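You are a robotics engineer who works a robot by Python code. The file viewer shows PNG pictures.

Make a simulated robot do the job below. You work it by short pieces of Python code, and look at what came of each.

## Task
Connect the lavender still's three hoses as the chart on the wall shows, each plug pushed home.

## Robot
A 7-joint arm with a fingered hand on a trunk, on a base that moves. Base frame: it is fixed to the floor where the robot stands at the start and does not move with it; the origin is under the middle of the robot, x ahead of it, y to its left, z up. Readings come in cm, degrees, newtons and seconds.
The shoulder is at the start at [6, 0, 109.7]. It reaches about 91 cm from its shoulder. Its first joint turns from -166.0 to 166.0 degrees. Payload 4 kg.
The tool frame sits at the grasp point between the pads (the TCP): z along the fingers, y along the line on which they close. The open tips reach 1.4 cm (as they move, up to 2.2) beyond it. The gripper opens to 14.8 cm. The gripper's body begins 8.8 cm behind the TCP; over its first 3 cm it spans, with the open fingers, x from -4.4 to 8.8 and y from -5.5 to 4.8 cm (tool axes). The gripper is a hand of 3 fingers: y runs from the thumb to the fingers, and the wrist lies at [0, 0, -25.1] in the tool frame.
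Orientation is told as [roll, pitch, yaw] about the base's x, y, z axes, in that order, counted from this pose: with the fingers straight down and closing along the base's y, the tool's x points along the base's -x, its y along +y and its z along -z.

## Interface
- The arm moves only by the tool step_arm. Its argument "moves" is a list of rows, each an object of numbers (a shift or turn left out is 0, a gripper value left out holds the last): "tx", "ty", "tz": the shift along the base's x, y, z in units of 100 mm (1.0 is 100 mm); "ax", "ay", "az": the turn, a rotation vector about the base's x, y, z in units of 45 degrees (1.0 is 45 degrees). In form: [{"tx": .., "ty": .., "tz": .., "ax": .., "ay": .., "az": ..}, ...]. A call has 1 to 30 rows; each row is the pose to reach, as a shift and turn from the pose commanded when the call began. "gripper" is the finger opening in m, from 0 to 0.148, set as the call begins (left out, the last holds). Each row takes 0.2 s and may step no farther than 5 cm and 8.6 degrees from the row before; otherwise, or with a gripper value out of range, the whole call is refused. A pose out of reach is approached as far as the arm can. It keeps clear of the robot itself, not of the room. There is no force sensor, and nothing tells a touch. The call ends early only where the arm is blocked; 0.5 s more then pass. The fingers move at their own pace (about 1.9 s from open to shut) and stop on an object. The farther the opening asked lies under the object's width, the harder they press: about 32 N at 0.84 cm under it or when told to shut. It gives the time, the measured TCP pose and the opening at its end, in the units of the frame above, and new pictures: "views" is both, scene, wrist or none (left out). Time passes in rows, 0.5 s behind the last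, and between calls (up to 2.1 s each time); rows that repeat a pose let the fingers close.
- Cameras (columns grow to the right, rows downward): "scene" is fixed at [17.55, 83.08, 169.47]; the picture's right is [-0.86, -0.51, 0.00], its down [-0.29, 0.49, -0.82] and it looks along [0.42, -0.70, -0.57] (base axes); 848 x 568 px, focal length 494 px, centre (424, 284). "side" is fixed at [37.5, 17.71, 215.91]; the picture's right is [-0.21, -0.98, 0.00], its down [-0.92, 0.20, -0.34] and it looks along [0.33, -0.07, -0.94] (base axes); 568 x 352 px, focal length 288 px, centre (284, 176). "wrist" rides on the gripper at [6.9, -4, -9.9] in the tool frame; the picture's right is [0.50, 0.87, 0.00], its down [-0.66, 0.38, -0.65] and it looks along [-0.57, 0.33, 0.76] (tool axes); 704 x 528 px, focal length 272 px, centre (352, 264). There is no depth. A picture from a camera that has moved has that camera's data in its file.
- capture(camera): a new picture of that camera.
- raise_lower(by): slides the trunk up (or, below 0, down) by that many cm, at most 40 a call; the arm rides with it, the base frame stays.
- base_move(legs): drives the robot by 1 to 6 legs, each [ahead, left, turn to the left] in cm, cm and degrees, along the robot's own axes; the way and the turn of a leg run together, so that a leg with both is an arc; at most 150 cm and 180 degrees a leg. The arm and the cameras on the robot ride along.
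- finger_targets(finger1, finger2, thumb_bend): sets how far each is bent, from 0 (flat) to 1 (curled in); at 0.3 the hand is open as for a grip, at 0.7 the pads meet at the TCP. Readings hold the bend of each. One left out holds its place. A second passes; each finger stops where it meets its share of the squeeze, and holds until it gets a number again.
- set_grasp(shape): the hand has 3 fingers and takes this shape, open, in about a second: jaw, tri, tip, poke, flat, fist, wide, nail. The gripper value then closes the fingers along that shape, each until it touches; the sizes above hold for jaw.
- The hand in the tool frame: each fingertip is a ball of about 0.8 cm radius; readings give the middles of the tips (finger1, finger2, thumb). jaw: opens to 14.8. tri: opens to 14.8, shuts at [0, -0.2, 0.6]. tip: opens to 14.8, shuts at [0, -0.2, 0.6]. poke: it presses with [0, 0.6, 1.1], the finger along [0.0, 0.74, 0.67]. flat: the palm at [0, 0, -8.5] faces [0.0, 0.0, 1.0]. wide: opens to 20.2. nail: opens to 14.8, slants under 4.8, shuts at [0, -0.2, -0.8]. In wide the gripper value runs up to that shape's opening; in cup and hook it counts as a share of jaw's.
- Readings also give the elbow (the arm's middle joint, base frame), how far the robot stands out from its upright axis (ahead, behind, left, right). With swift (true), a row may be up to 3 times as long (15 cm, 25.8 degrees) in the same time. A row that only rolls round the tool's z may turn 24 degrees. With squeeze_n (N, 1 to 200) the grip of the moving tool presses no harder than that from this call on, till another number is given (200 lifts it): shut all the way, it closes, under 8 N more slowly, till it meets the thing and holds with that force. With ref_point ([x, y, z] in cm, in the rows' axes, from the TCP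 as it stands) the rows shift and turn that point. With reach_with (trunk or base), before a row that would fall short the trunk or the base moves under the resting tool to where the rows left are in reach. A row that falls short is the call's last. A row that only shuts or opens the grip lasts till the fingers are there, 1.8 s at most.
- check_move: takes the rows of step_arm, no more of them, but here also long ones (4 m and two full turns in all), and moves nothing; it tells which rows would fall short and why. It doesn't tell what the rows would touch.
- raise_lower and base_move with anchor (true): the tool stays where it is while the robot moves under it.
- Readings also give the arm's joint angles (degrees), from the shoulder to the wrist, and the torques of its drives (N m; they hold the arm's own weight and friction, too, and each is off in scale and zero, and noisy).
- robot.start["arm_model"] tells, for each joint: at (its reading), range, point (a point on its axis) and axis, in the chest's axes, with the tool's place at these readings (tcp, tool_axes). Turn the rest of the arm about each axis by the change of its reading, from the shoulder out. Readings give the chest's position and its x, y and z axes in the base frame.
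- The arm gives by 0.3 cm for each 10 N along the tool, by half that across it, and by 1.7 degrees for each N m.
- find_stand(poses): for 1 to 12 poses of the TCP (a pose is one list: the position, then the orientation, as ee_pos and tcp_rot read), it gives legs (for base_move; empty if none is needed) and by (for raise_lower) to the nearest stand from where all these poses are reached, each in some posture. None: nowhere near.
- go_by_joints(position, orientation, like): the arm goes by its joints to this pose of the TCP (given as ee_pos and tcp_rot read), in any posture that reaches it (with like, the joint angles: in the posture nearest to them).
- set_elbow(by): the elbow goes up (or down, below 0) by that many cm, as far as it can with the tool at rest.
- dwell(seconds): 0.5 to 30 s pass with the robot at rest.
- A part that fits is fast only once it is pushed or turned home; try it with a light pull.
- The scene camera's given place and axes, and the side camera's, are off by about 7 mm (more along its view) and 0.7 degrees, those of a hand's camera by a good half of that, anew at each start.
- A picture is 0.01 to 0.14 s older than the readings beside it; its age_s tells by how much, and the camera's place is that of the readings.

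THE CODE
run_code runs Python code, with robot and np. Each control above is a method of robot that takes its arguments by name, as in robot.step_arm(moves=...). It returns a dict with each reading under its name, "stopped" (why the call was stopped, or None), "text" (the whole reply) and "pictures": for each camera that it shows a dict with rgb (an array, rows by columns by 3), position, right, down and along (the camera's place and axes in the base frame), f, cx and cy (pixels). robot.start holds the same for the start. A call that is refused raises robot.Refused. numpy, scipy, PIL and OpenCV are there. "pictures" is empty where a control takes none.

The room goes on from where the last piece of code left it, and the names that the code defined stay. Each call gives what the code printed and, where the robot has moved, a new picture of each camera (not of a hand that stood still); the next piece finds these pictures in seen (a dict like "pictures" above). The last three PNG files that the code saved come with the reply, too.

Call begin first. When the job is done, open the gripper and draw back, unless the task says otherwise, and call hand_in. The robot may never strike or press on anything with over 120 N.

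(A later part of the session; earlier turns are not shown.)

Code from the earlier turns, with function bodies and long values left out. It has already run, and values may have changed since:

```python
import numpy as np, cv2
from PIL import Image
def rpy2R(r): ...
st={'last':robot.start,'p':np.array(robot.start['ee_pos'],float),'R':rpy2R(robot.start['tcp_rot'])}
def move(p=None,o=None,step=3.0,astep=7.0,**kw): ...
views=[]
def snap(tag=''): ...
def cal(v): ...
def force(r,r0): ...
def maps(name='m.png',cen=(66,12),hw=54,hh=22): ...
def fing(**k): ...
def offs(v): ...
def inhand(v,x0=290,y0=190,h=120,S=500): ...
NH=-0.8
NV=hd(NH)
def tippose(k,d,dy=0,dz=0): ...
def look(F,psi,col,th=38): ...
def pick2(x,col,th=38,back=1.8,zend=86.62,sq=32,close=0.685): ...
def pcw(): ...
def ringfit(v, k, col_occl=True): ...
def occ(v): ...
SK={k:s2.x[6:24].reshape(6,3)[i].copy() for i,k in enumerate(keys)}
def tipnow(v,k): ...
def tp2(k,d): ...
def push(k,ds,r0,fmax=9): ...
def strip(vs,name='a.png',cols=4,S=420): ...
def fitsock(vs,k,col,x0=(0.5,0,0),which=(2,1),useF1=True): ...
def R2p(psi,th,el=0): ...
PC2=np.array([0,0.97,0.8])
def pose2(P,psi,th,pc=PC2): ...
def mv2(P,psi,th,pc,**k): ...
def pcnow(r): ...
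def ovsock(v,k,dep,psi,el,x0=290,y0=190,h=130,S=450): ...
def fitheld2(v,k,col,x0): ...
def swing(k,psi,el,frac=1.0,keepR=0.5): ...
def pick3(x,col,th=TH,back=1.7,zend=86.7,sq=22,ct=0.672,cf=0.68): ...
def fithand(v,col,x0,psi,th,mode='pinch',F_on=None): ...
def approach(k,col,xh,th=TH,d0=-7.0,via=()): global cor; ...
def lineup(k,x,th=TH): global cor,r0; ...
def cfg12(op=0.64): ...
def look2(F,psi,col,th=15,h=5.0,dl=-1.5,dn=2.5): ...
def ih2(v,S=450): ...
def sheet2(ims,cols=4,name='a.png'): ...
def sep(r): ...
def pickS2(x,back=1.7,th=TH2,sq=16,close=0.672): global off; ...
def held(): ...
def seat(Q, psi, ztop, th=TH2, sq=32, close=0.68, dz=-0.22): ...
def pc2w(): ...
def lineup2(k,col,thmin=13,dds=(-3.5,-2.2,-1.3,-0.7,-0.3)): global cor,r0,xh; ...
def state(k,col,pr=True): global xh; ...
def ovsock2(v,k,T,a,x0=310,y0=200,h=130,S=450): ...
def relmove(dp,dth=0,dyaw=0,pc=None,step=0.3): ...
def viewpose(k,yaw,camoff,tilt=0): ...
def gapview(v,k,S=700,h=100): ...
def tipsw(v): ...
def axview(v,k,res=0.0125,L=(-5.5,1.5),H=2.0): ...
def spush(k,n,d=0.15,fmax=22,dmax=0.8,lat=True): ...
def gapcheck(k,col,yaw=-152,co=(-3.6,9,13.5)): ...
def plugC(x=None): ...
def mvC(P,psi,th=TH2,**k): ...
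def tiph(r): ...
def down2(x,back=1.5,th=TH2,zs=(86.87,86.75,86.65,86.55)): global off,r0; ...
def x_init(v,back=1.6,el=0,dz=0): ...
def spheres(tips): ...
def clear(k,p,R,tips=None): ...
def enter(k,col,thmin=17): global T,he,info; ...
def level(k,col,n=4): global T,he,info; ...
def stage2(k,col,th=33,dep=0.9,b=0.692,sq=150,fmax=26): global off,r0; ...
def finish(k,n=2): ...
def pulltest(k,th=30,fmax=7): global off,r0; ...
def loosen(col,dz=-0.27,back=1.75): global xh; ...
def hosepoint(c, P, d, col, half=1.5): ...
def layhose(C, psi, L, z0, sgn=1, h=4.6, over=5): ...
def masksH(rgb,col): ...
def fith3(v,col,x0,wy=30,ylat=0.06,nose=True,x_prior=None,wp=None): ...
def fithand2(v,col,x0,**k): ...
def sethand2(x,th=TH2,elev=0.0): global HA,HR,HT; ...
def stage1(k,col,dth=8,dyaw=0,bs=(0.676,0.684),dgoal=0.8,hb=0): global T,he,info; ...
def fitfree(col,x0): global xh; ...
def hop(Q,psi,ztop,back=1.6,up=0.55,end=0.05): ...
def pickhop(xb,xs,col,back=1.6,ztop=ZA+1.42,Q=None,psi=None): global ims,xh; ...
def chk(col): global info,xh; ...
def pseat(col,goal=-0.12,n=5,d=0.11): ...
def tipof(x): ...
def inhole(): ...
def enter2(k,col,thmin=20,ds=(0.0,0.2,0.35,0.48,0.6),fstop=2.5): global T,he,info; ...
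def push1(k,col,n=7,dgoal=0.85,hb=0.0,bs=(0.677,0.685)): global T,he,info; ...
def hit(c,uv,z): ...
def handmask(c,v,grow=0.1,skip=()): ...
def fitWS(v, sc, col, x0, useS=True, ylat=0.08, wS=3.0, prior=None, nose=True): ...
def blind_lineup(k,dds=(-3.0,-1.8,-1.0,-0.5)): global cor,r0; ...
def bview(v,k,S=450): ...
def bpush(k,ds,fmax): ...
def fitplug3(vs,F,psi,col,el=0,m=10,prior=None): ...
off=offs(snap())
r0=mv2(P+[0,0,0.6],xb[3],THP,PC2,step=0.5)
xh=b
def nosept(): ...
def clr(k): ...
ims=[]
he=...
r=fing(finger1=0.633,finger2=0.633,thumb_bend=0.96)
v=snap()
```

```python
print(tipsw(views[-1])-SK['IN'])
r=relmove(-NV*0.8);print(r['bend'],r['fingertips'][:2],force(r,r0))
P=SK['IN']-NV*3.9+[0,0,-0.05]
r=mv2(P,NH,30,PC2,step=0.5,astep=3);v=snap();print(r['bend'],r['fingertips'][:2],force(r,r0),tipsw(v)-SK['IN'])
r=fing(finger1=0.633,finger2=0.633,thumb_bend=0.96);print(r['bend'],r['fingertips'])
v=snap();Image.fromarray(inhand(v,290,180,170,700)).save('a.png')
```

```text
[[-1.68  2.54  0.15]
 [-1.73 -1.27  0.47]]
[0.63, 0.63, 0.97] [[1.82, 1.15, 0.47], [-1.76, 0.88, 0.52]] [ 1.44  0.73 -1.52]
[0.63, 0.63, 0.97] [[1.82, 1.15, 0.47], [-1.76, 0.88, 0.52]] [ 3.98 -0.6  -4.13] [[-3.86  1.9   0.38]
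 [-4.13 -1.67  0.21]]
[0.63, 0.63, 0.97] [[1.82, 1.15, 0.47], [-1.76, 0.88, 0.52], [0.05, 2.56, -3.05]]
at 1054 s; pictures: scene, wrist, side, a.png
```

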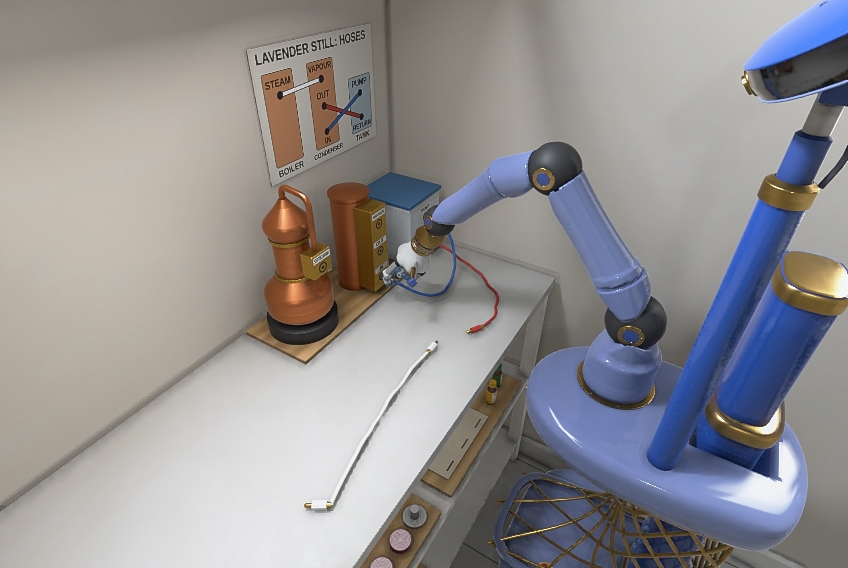

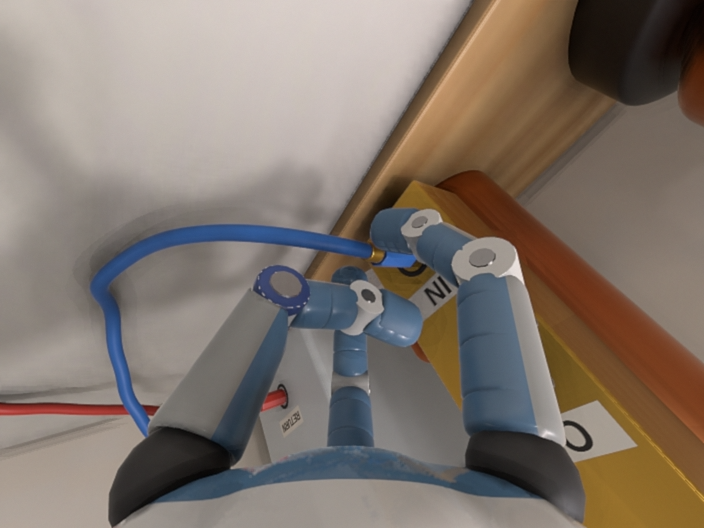

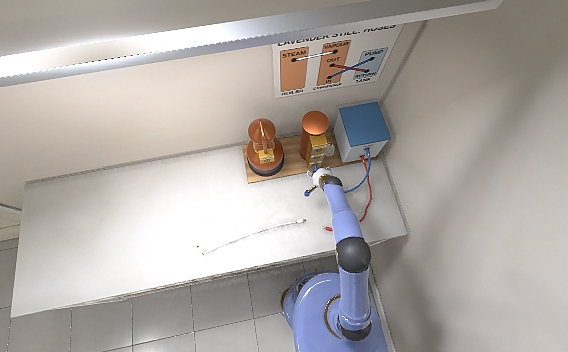

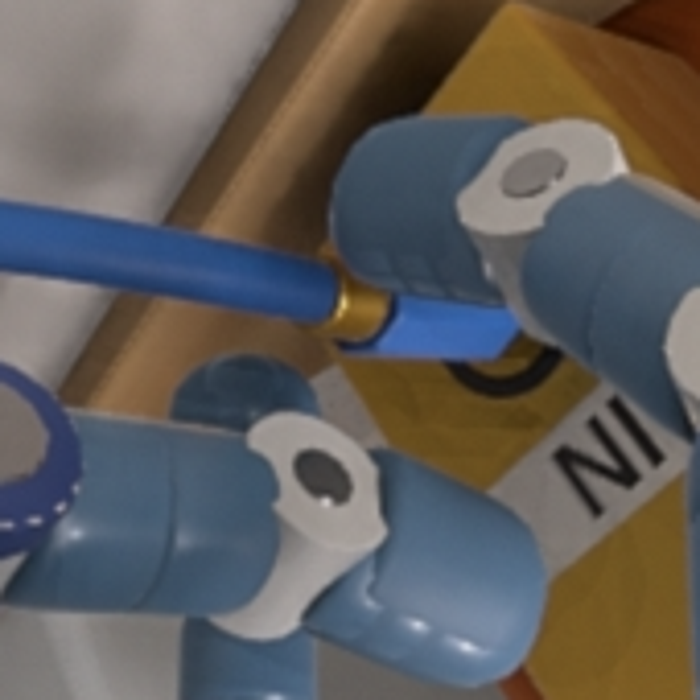

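```python
vs=stage2('IN','blue',dep=0.87)
sheet2([inhand(v,310,205,120,350) for v in vs],4)
```

```text
[[1.31, 0.67, 0.56], [-1.44, 0.7, 0.66]] [ 1.89 -0.99  0.79]
[[1.44, 0.64, 1.01], [-0.94, 0.43, 0.74]] [[-3.18  1.31 -0.3 ]
 [-3.55 -1.07 -0.18]] [ 0.34  0.45 -4.25]
0 tips [-3.16 -3.55] [ 0.15 -0.27] sep 2.47 F [ 1.32  0.95 -3.07] lag -0.06 None
1 tips [-3.13 -3.56] [ 0.17 -0.31] sep 2.45 F [ 3.13  0.96 -3.  ] lag 0.06 None
2 tips [-3.05 -3.38] [ 0.17 -0.28] sep 2.34 F [ 2.79  1.43 -2.11] lag 0.02 None
3 tips [-3.09 -3.64] [ 0.07 -0.38] sep 2.44 F [ 3.98  0.96 -3.13] lag 0.21 None
4 tips [-3.13 -3.18] [ 0.06 -0.13] sep 2.57 F [ 7.31 -0.43 -0.73] lag 0.25 None
5 tips [-3.12 -2.85] [ 0.06 -0.2 ] sep 2.66 F [ 1.02 -0.21 -5.23] lag -0.03 None
6 tips [-2.95 -2.84] [ 0.17 -0.11] sep 2.5 F [ 1.54  1.65 -3.9 ] lag 0.10 None
at 1063 s; pictures: scene, wrist, side, a.png
```

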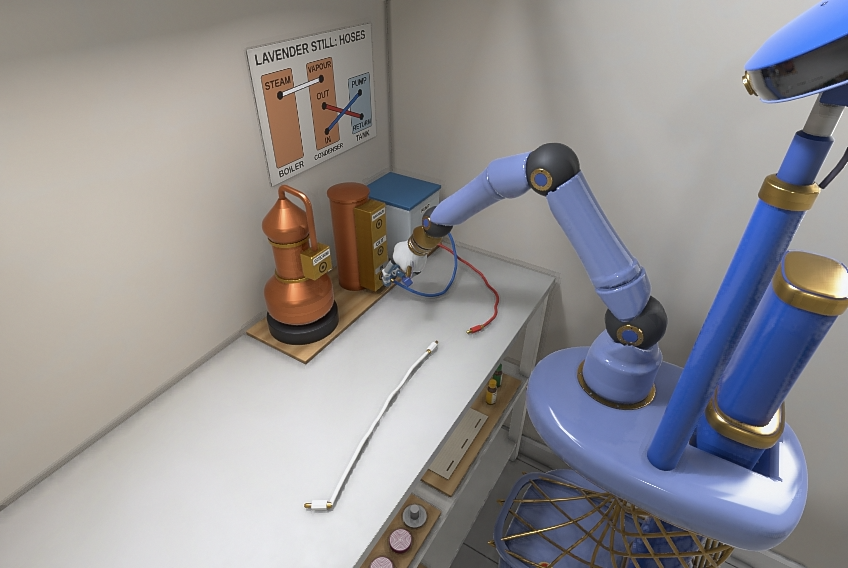

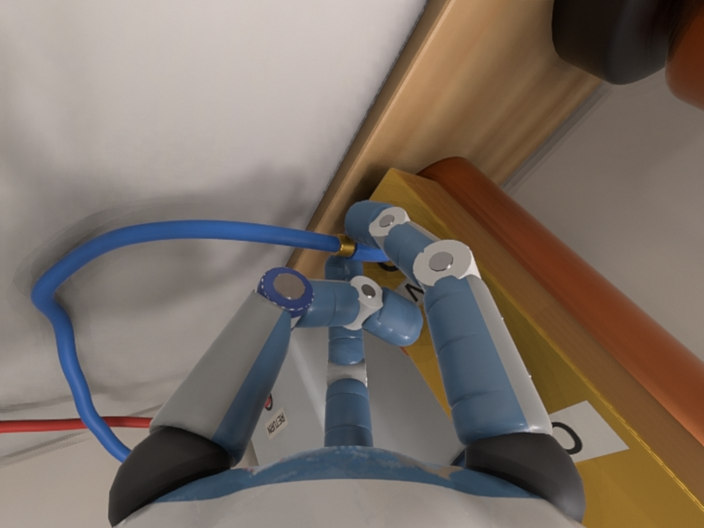

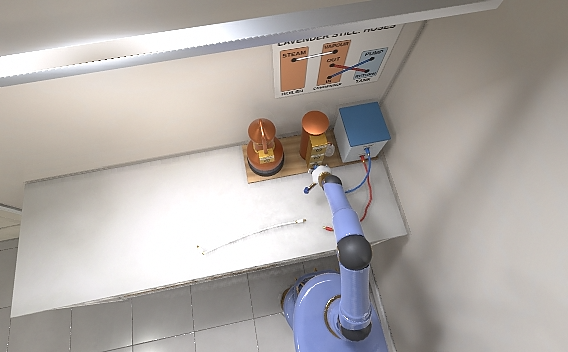

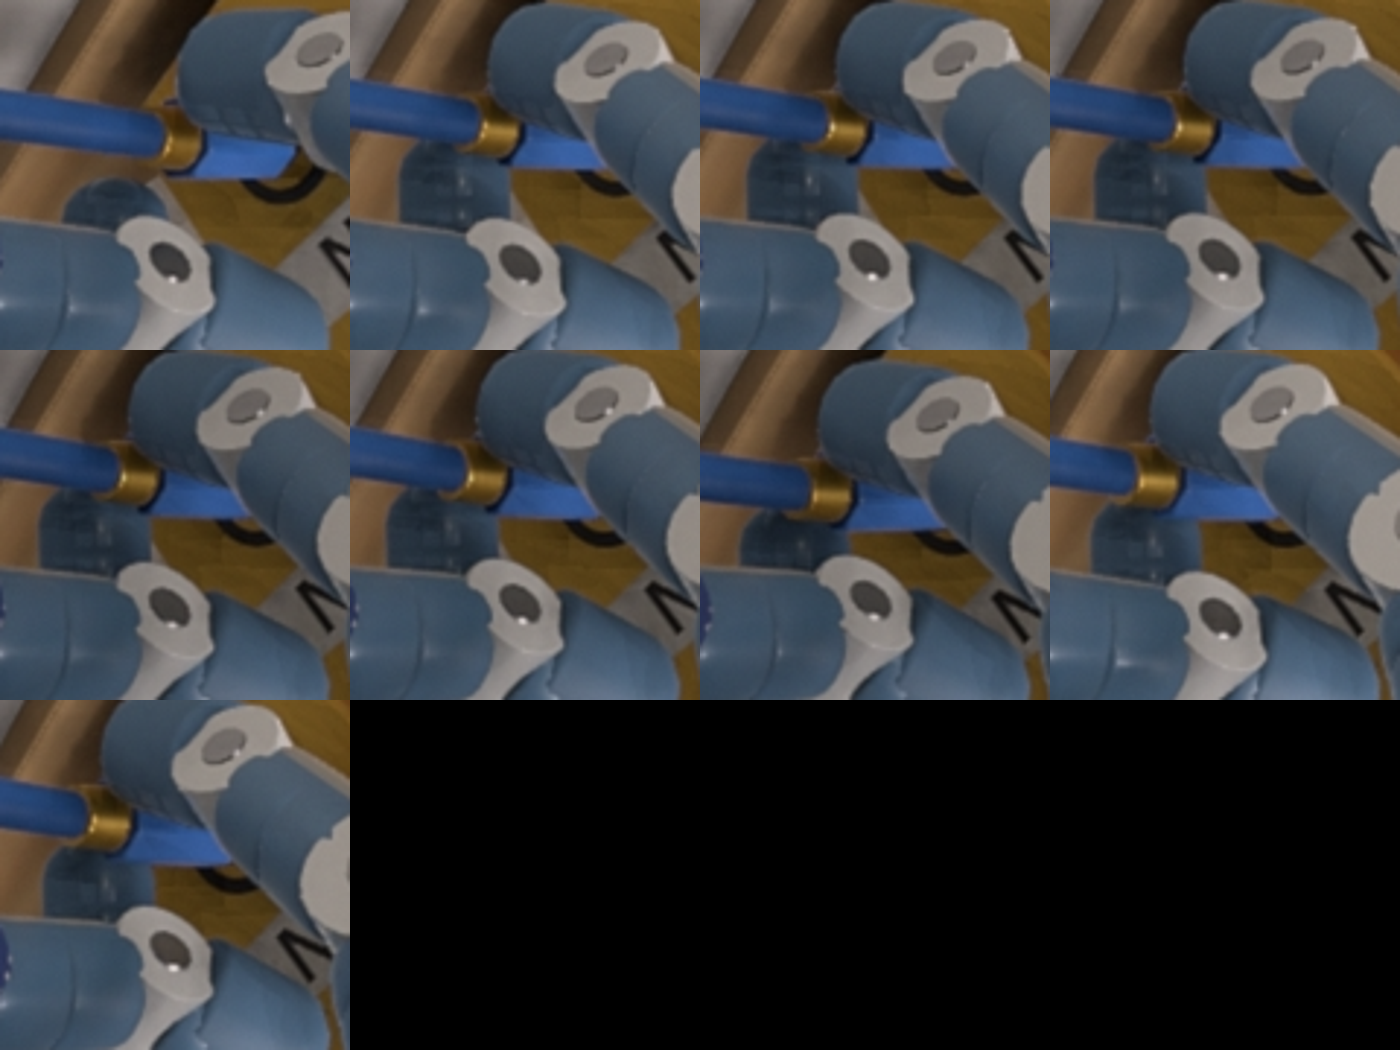

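```python
r=move(st['p']-NV*0.25,step=0.3);print(force(r,r0))
r=fing(finger1=0.633,finger2=0.633);print(r['bend'],r['fingertips'][:2]);v1=snap()
r=move(st['p']-NV*1.2,step=0.5);r=move(st['p']-NV*1.0+[0,0,1.5],step=0.7);v2=snap();print(r['bend'],r['fingertips'][:2])
sheet2([inhand(v,310,185,150,600) for v in (v1,v2)],2)
```

```text
[-2.12  1.77 -3.6 ]
[0.63, 0.63, 0.95] [[1.79, 0.97, 0.63], [-1.92, 1.05, 0.62]]
[0.63, 0.63, 0.97] [[1.79, 0.97, 0.63], [-1.92, 1.05, 0.62]]
at 1067 s; pictures: scene, wrist, side, a.png
```

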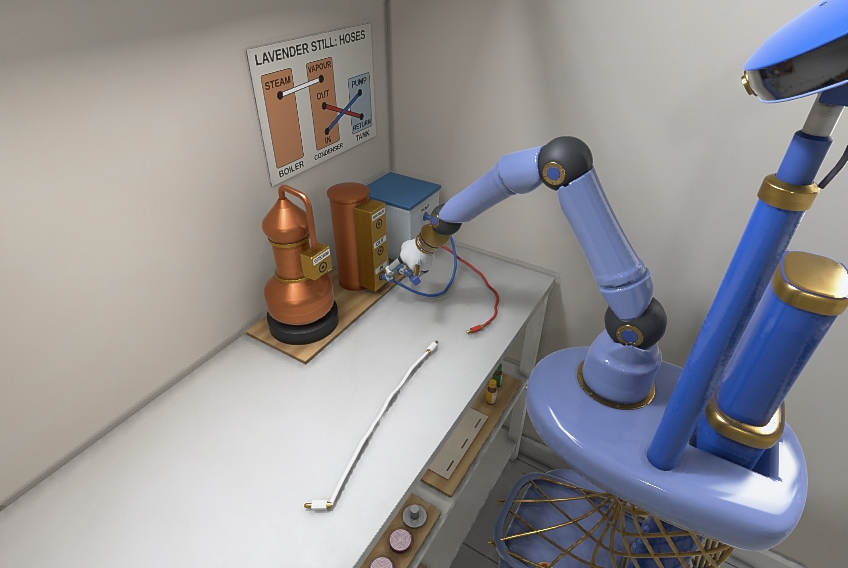

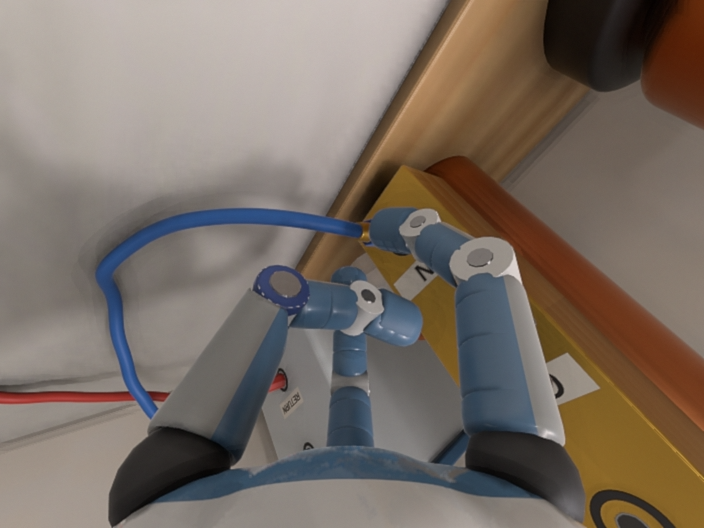

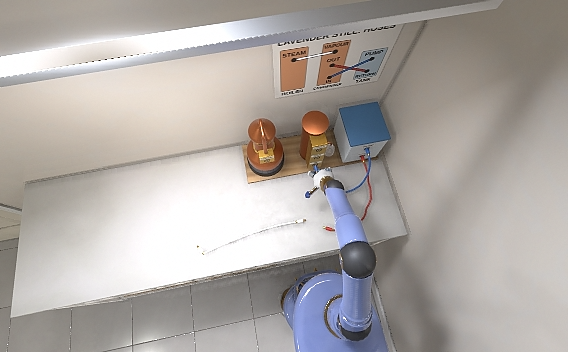

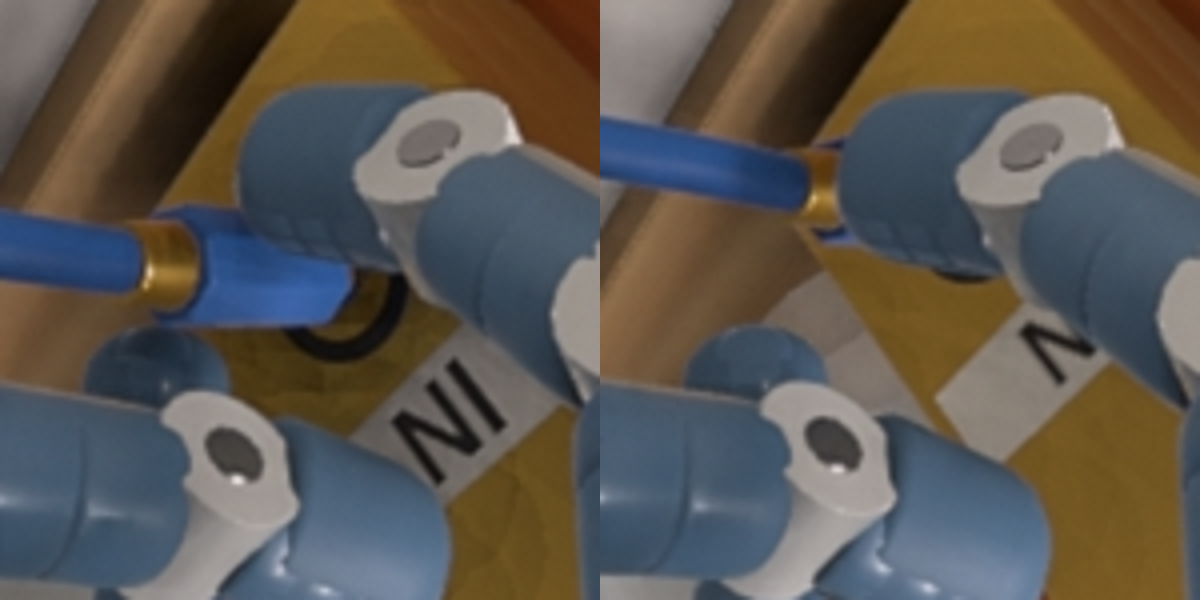

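```python
print([ (i,v['tips'][:2]) for i,v in enumerate(views[-16:])])
# views with open fingers
vo=[v1]+[v for v in views[-16:-2] if sep({'fingertips':v['tips']})>3.4]
for v in vo:
    print(fitsock([v],'IN','blue',x0=(0.85,0,0)))
print(fitsock(vo,'IN','blue',x0=(0.85,0,0)))
Image.fromarray(np.vstack([np.hstack([axview(v,'IN') for v in vo[:2]]),np.hstack([axview(v,'IN') for v in vo[-2:]])])).save('b.png')
```

```text
[(0, [[0.67, 0.08, 0.45], [-1.25, 1.27, 0.7]]), (1, [[1.73, 0.57, 0.43], [-1.43, 1.18, 0.95]]), (2, [[1.82, 1.15, 0.47], [-1.94, 1.84, 0.44]]), (3, [[1.82, 1.15, 0.47], [-1.76, 0.88, 0.52]]), (4, [[1.82, 1.15, 0.47], [-1.76, 0.88, 0.52]]), (5, [[1.82, 1.15, 0.47], [-1.76, 0.88, 0.52]]), (6, [[1.44, 0.64, 1.01], [-0.94, 0.43, 0.74]]), (7, [[1.44, 0.5, 1.05], [-1.0, 0.27, 0.77]]), (8, [[1.44, 0.5, 1.05], [-0.98, 0.23, 0.74]]), (9, [[1.34, 0.38, 1.04], [-0.98, 0.23, 0.74]]), (10, [[1.34, 0.38, 1.04], [-1.04, 0.0, 0.68]]), (11, [[1.15, 0.3, 0.88], [-1.37, 0.56, 0.47]]), (12, [[1.31, -0.16, 0.82], [-1.32, 0.26, 0.75]]), (13, [[1.39, -0.03, 0.88], [-1.08, 0.27, 0.69]]), (14, [[1.79, 0.97, 0.63], [-1.92, 1.05, 0.62]]), (15, [[1.79, 0.97, 0.63], [-1.92, 1.05, 0.62]])]
(array([ 1.29,  7.72, 12.5 ,  0.04, -0.02]), 494.1193009187245, array([0.07, 1.69, 1.81, 0.02, 0.02]))
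(array([    -0.45, 845976.87, 314037.05,      0.01,      0.  ]), 175.11683239480442, array([ 0.54, 12.99,  9.4 ,  0.02,  0.02]))
(array([ 0.37,  0.11,  7.04,  0.04, -0.01]), 548.296554651088, array([0.1 , 1.23, 1.54, 0.02, 0.02]))
(array([ 0.09, -2.8 ,  3.3 ,  0.05, -0.01]), 563.0407221392484, array([0.1 , 1.05, 1.31, 0.02, 0.02]))
(array([ 1.  ,  7.1 , 13.63,  0.04, -0.02]), 510.3875711093121, array([0.07, 1.81, 1.98, 0.02, 0.02]))
(array([ 0.21, -2.05,  3.03,  0.11,  0.02]), 2370.270423268614, array([0.04, 0.45, 0.51, 0.02, 0.02]))
at 1067 s; pictures: b.png
```

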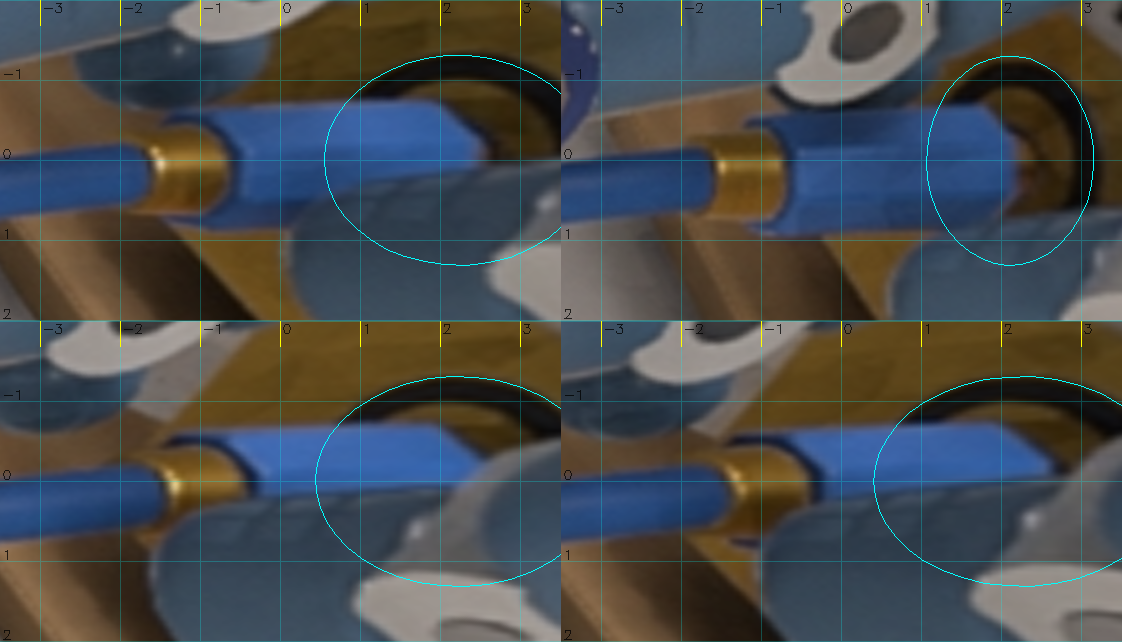

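```python
def stage2b(k,th=33,back=3.5,dz=-0.32,b=0.695,sq=150,fmax=26,n=14,dy=0.0):
    global off,r0
    P=SK[k]-NV*back+[0,dy,dz]
    r=mv2(P-NV*0.3,NH,th,PC2,step=0.5,astep=3);va=snap();off=offs(va);r0=mv2(P,NH,th,PC2,step=0.5)
    robot.step_arm(moves=[{'tx':0}],squeeze_n=sq)
    r=fing(finger1=b,finger2=b);vb=snap();print(r['bend'],r['fingertips'][:2],tipsw(vb)-SK[k],force(r,r0))
    vs=[va,vb];Fm=0
    for i in range(n):
        r=move(st['p']+NV*0.15,step=0.3);F=force(r,r0);v=snap();vs.append(v);tw=(tipsw(v)-SK[k]);lag=(st['p']+off-cal(v)['tp'])@NV
        print(i,'tips',tw[:,0],tw.mean(0)[1:],'sep',sep(r),'F',F,'lag %.2f'%lag,r['stopped'])
        if np.linalg.norm(F)>fmax or lag>1.1 or r['stopped'] or tw[:,0].max()>-2.75 or tw[:,0].mean()>-2.95: break
    return vs
vs=stage2b('IN',back=3.5)
sheet2([inhand(v,310,205,120,350) for v in vs],4)
```

```text
[0.68, 0.67, 0.97] [[1.12, 0.49, 0.7], [-1.12, 0.55, 0.76]] [[-3.72  1.14 -0.24]
 [-3.68 -1.1  -0.26]] [-3.01 -0.45 -1.47]
0 tips [-3.69 -3.65] [ 0.01 -0.29] sep 2.24 F [-1.82  0.33 -0.38] lag -0.10 None
1 tips [-3.8  -3.72] [ 0.   -0.29] sep 2.27 F [-0.11 -0.28 -0.63] lag -0.04 None
2 tips [-3.83 -3.8 ] [ 0.05 -0.32] sep 2.2 F [1.26 0.21 0.27] lag 0.11 None
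3 tips [-3.72 -3.69] [ 0.13 -0.43] sep 2.29 F [9.83 0.06 0.53] lag 0.31 None
4 tips [-3.64 -3.63] [ 0.04 -0.4 ] sep 2.18 F [ 6.47  0.04 -1.24] lag 0.08 None
5 tips [-3.6  -3.67] [ 0.02 -0.46] sep 2.32 F [ 9.55 -0.28 -0.7 ] lag 0.26 None
6 tips [-3.59 -3.44] [-0.17 -0.32] sep 2.0 F [16.25 -0.1   0.71] lag 0.49 None
7 tips [-3.58 -3.5 ] [-0.14 -0.27] sep 1.96 F [15.72 -0.17  1.06] lag 0.64 None
8 tips [-3.39 -3.44] [-0.07 -0.33] sep 1.87 F [20.6   0.14 -0.19] lag 0.60 None
9 tips [-3.45 -3.39] [ 0.09 -0.44] sep 2.11 F [18.01  0.6  -4.32] lag 0.56 None
10 tips [-3.46 -3.42] [ 0.06 -0.36] sep 2.1 F [22.23  0.83 -3.48] lag 0.82 None
11 tips [-3.36 -3.32] [ 0.1  -0.41] sep 2.1 F [27.34  0.49 -4.12] lag 0.87 None
at 1078 s; pictures: scene, wrist, side, a.png
```

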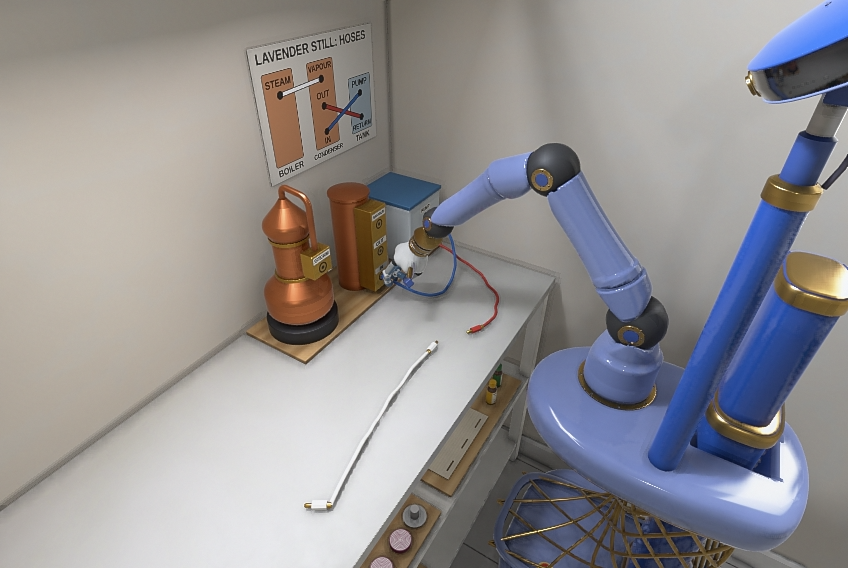

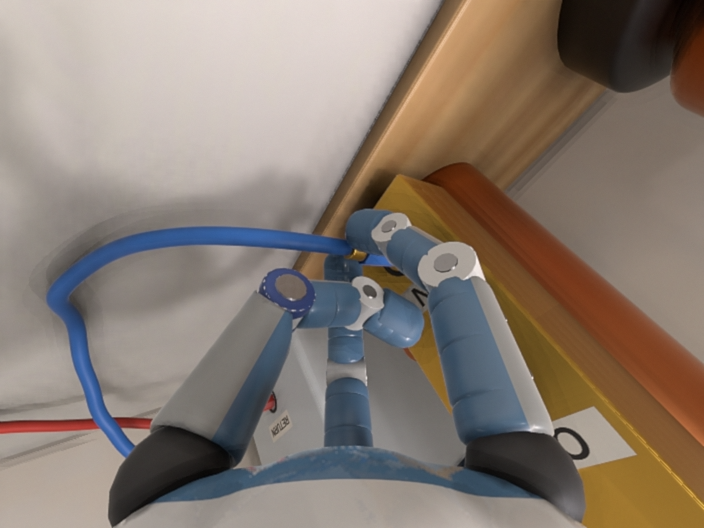

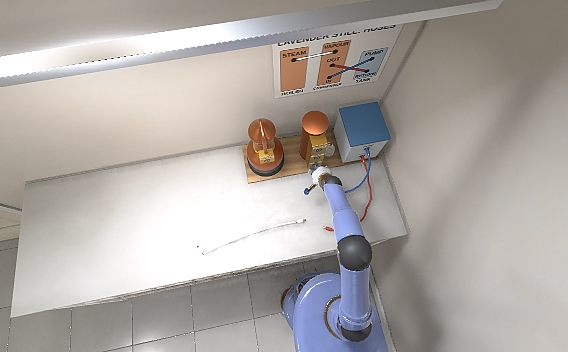

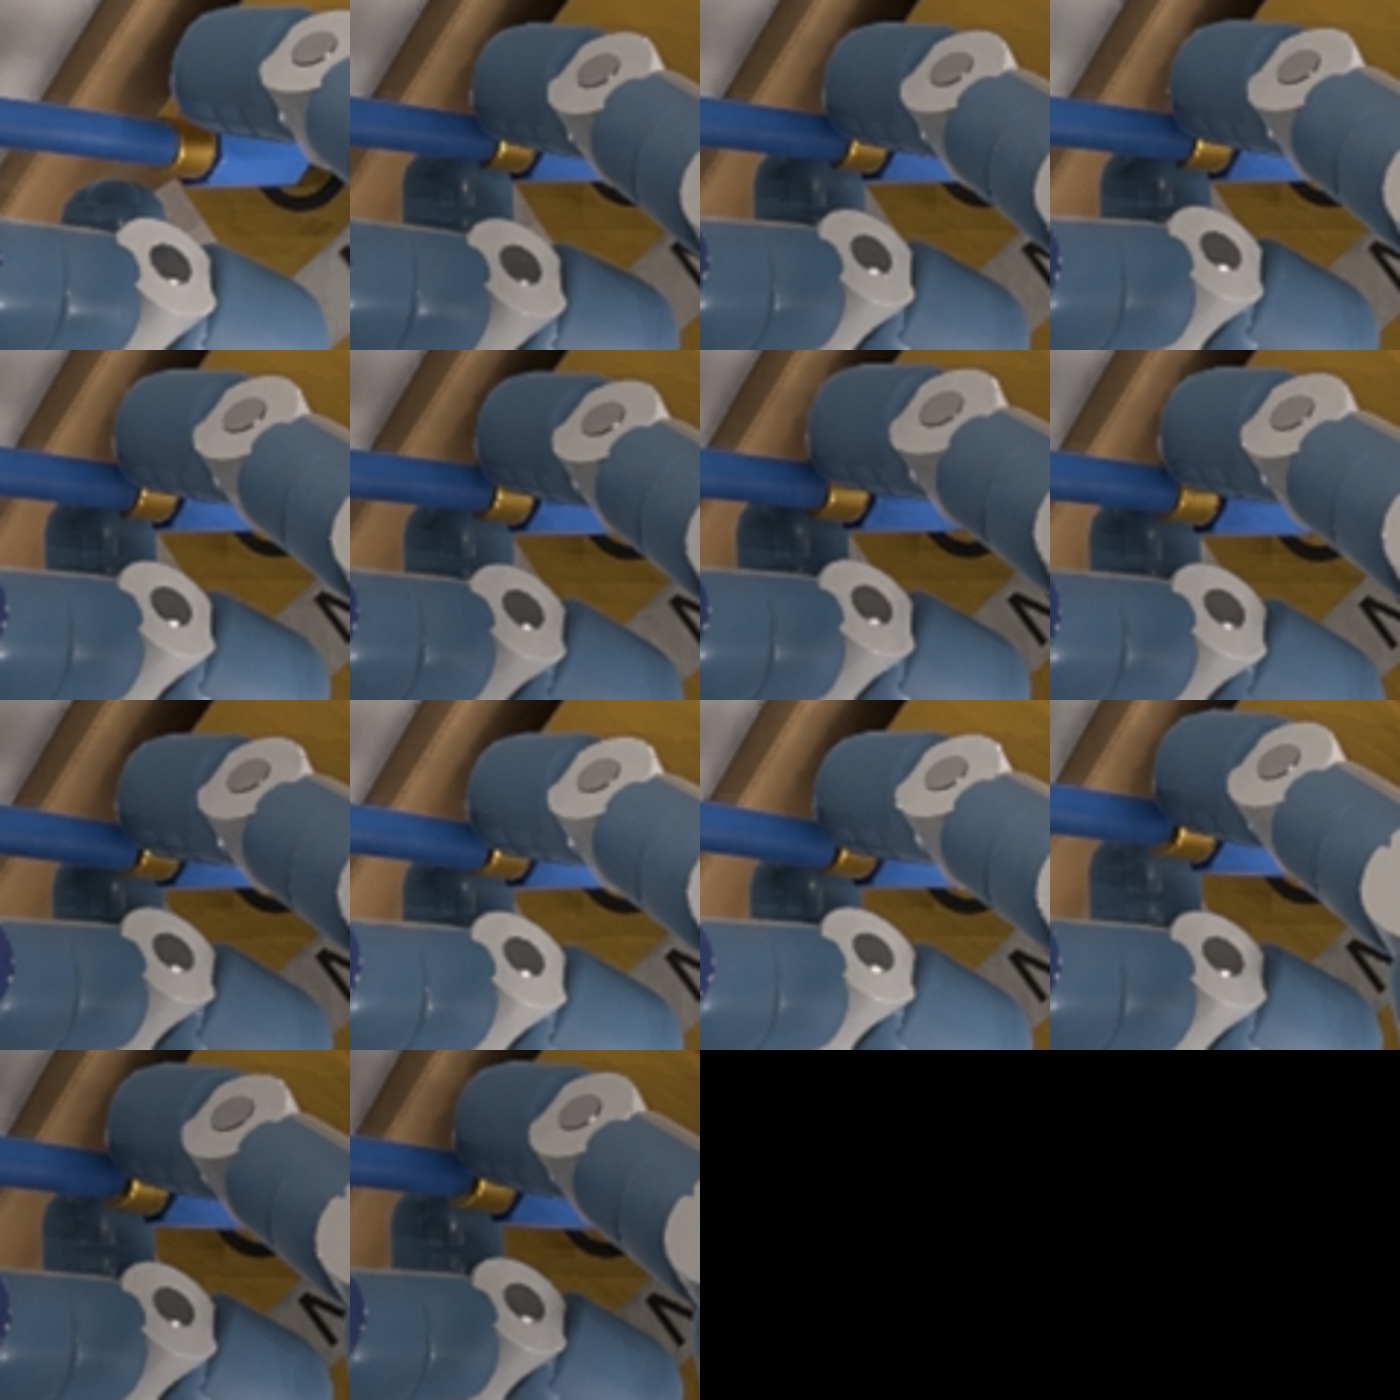

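```python
k='IN';vs=[]
r=move(st['p']+NV*0.13,step=0.3);F=force(r,r0);v=snap();vs.append(v);print((tipsw(v)-SK[k]),F)
for i in range(7):
    r=move(st['p']-NV*0.25,step=0.3);F=force(r,r0);print(F)
    if F@NV<5: break
v=snap();vs.append(v);print(tipsw(v)-SK[k])
r=fing(finger1=0.633,finger2=0.633);v=snap();vs.append(v);print(r['fingertips'][:2],tipsw(v)-SK[k])
Image.fromarray(np.vstack([np.hstack([axview(v1,k),axview(vs[0],k)]),np.hstack([axview(vs[1],k),axview(vs[2],k)])])).save('a.png')
```

```text
[[-2.98  1.15 -0.34]
 [-2.92 -1.05 -0.23]] [17.59  0.06  0.09]
[21.46  1.62 -1.46]
[ 6.8   1.03 -3.49]
[ 9.84  1.01 -2.07]
[-1.69  0.76 -0.09]
[[-3.09  1.   -0.39]
 [-3.06 -1.14 -0.3 ]]
[[1.8, 1.2, 0.54], [-1.87, 1.02, 0.61]] [[-2.45  1.79  0.11]
 [-2.62 -1.87 -0.04]]
at 1083 s; pictures: scene, wrist, side, a.png
```

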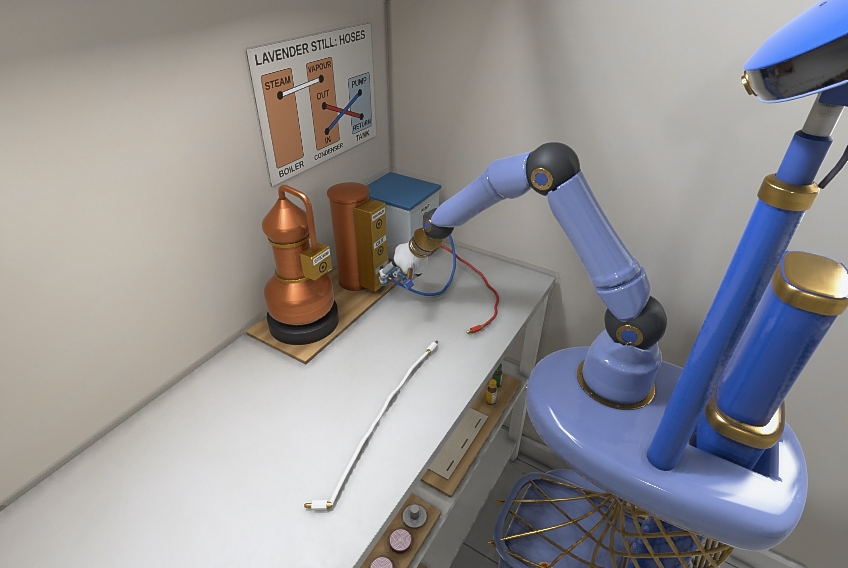

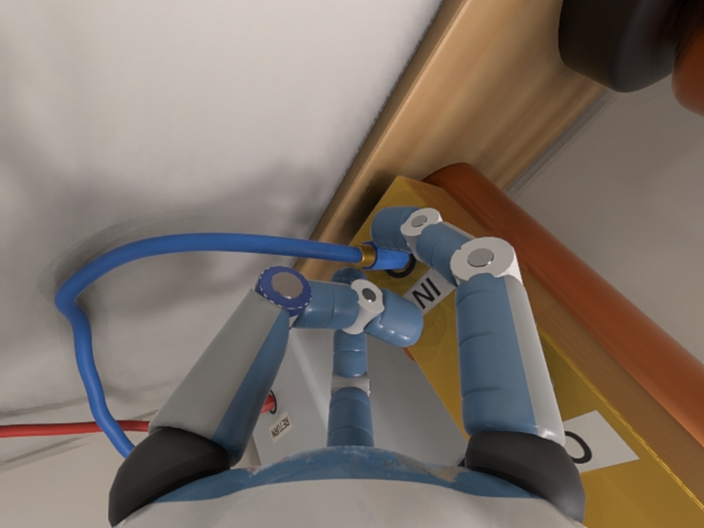

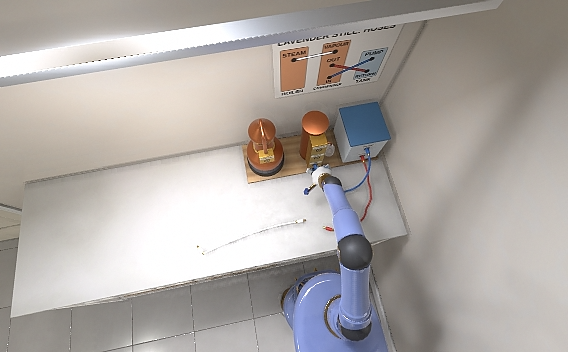

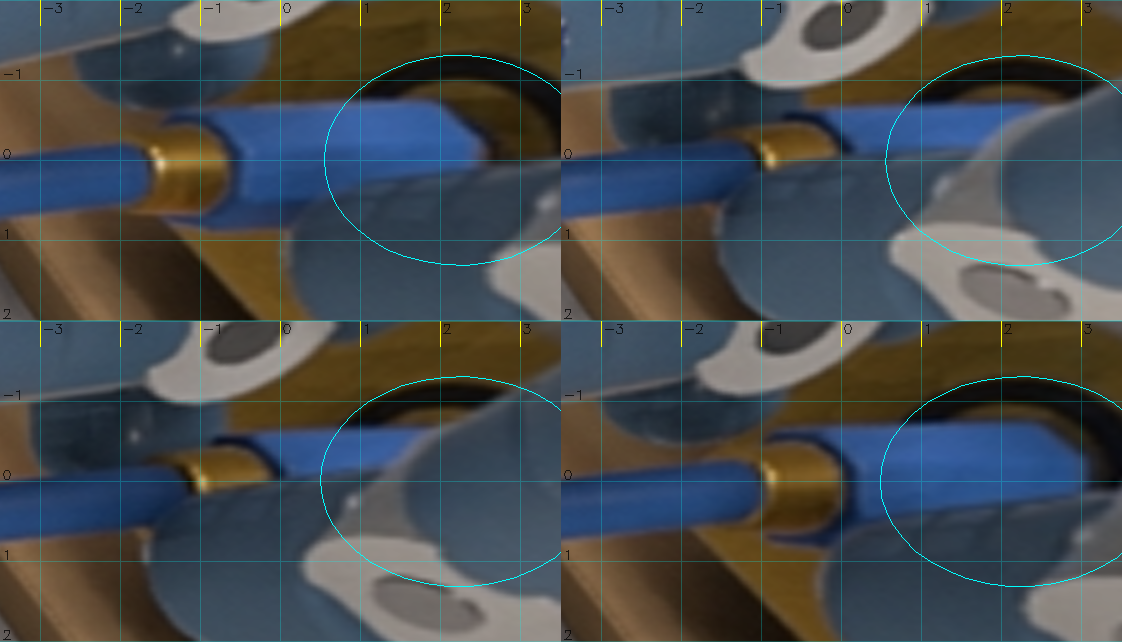

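```python
r=move(st['p']-NV*1.0+[0,0,0.8],step=0.5);r=move(st['p']-NV*2+[0,0,3],step=1)
p,R,uv=viewpose('IN',-152,(-3.6,9,13.5));print(p,uv,clear('IN',p,R))
S=spheres(st['last']['fingertips']);print(np.c_[p+S[:,:3]@R.T,S[:,3]].round(1))
```

```text
[74.73 -4.49 95.86] [[502.36 175.26]
 [438.94 206.4 ]] {'face': (np.float64(1.83), 14)}
[[ 77.   -4.7  95.2   1. ]
 [ 78.4  -4.7  96.3   1. ]
 [ 79.1  -4.7  99.2   1.2]
 [ 78.3  -4.6 104.4   1.2]
 [ 78.7  -4.7  97.7   1.1]
 [ 78.7  -4.7 101.8   1.2]
 [ 73.5  -6.3  95.2   1. ]
 [ 72.8  -7.5  96.3   1. ]
 [ 72.4  -8.2  99.2   1.2]
 [ 72.8  -7.5 104.4   1.2]
 [ 72.6  -7.8  97.7   1.1]
 [ 72.6  -7.9 101.8   1.2]
 [ 75.9  -6.8  99.    1. ]
 [ 74.7  -4.5 106.2   4.9]
 [ 79.2   2.6 106.1   1.9]]
at 1085 s; pictures: scene, wrist, side
```

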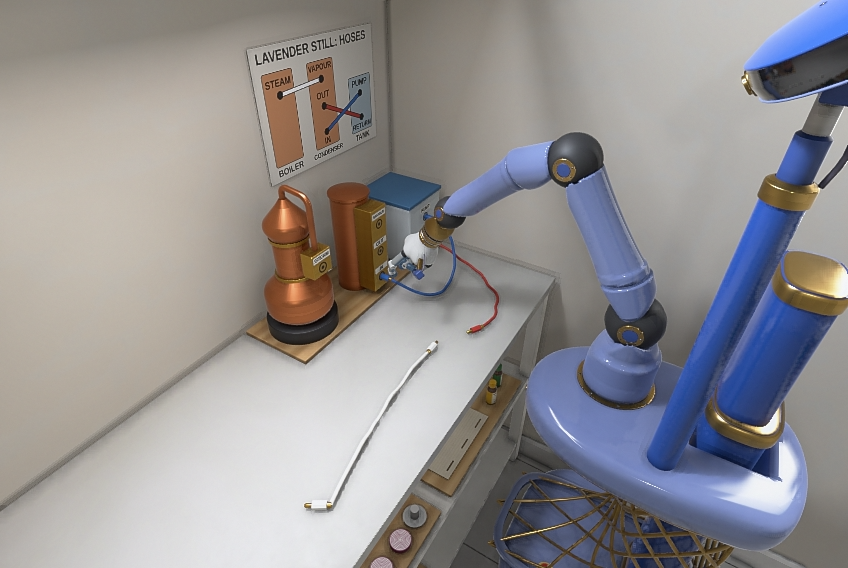

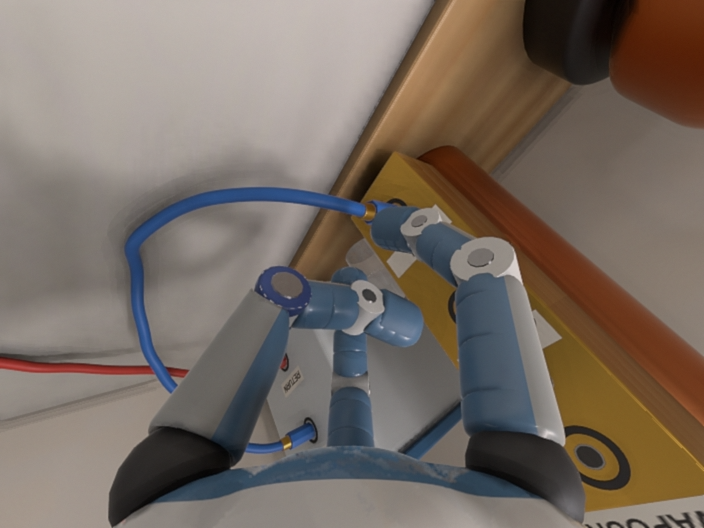

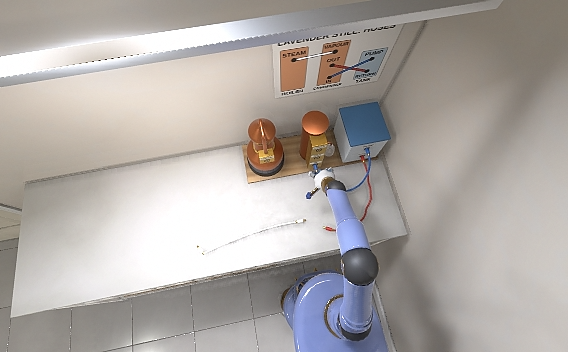

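```python
v2,im=gapcheck('IN','blue')
Image.fromarray(np.hstack([im,cv2.resize(axview(v2,'IN'),None,fx=1.75,fy=1.75)])).save('a.png')
```

```text
Traceback (most recent call last):
  File "code167", line 2, in <module>
    Image.fromarray(np.hstack([im,cv2.resize(axview(v2,'IN'),None,fx=1.75,fy=1.75)])).save('a.png')
                    ~~~~~~~~~^^^^^^^^^^^^^^^^^^^^^^^^^^^^^^^^^^^^^^^^^^^^^^^^^^^^^^^
ValueError: all the input array dimensions except for the concatenation axis must match exactly, but along dimension 0, the array at index 0 has size 560 and the array at index 1 has size 562
at 1089 s; pictures: scene, wrist, side
```

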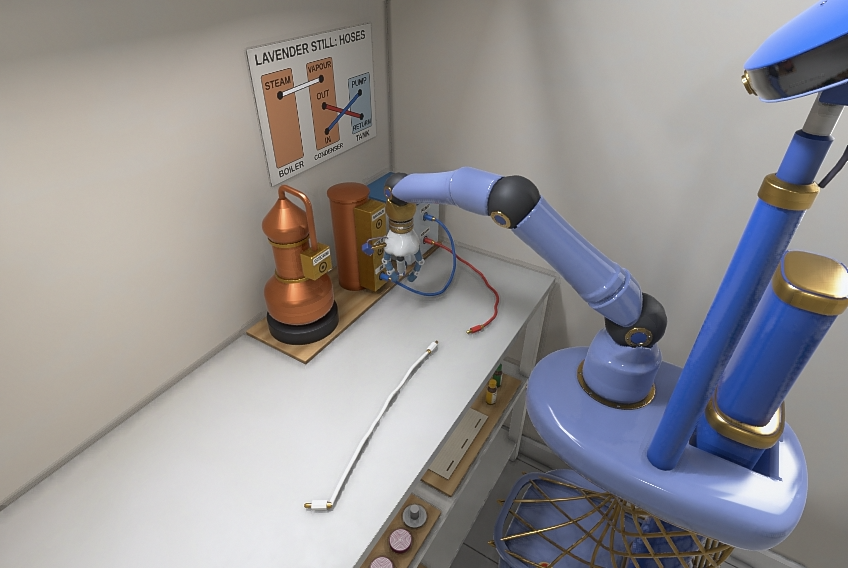

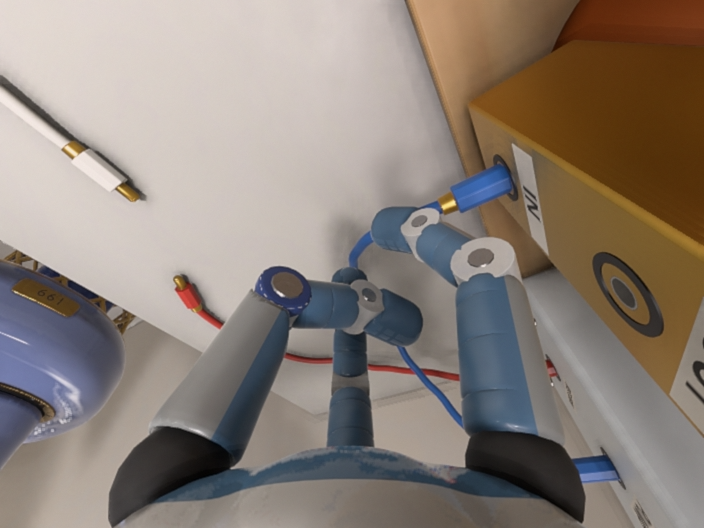

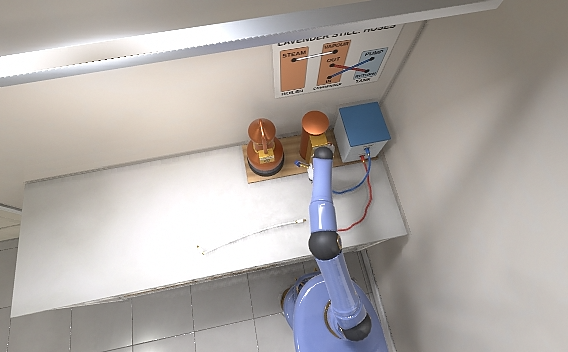

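```python
print(fitsock([v2],'IN','blue',x0=(1.3,0,0)))
Image.fromarray(np.hstack([im,cv2.resize(axview(v2,'IN'),(980,560))])).save('b.png')
```

```text
(array([ 1.58, -1.31,  5.1 , -0.  ,  0.  ]), 381.00930652319755, array([0.02, 0.96, 1.28, 0.02, 0.02]))
at 1089 s; pictures: a.png, b.png
```

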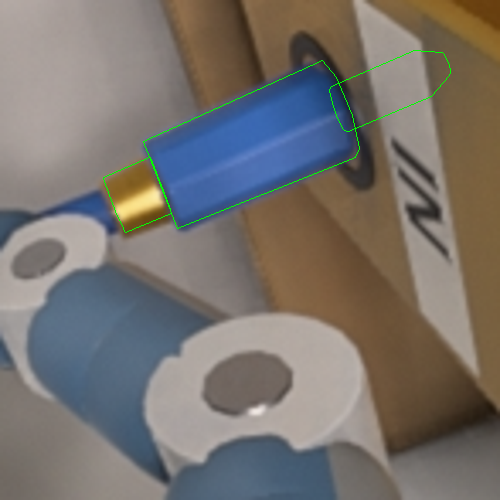

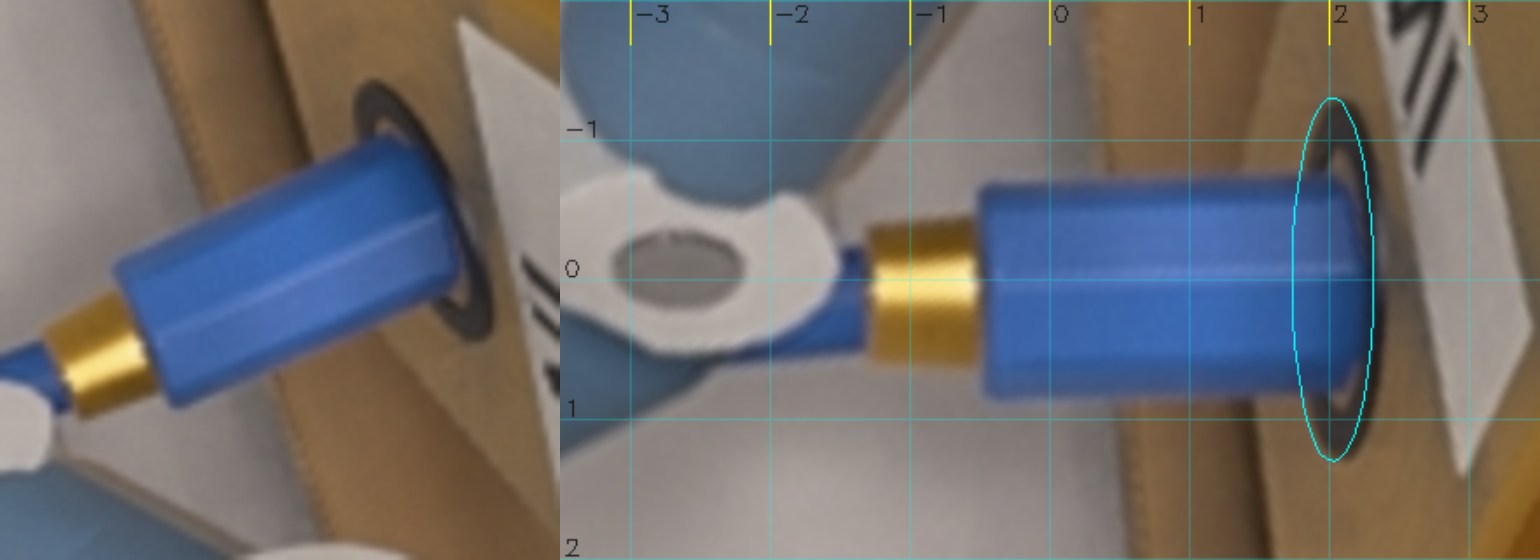

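```python
r=move(st['p']-NV*4+[0,0,3],step=2)
r=move([63,3,102],rpy2R((0,0,-60)),step=3)
maps()
```

```text
at 1093 s; pictures: scene, wrist, side, m.png
```

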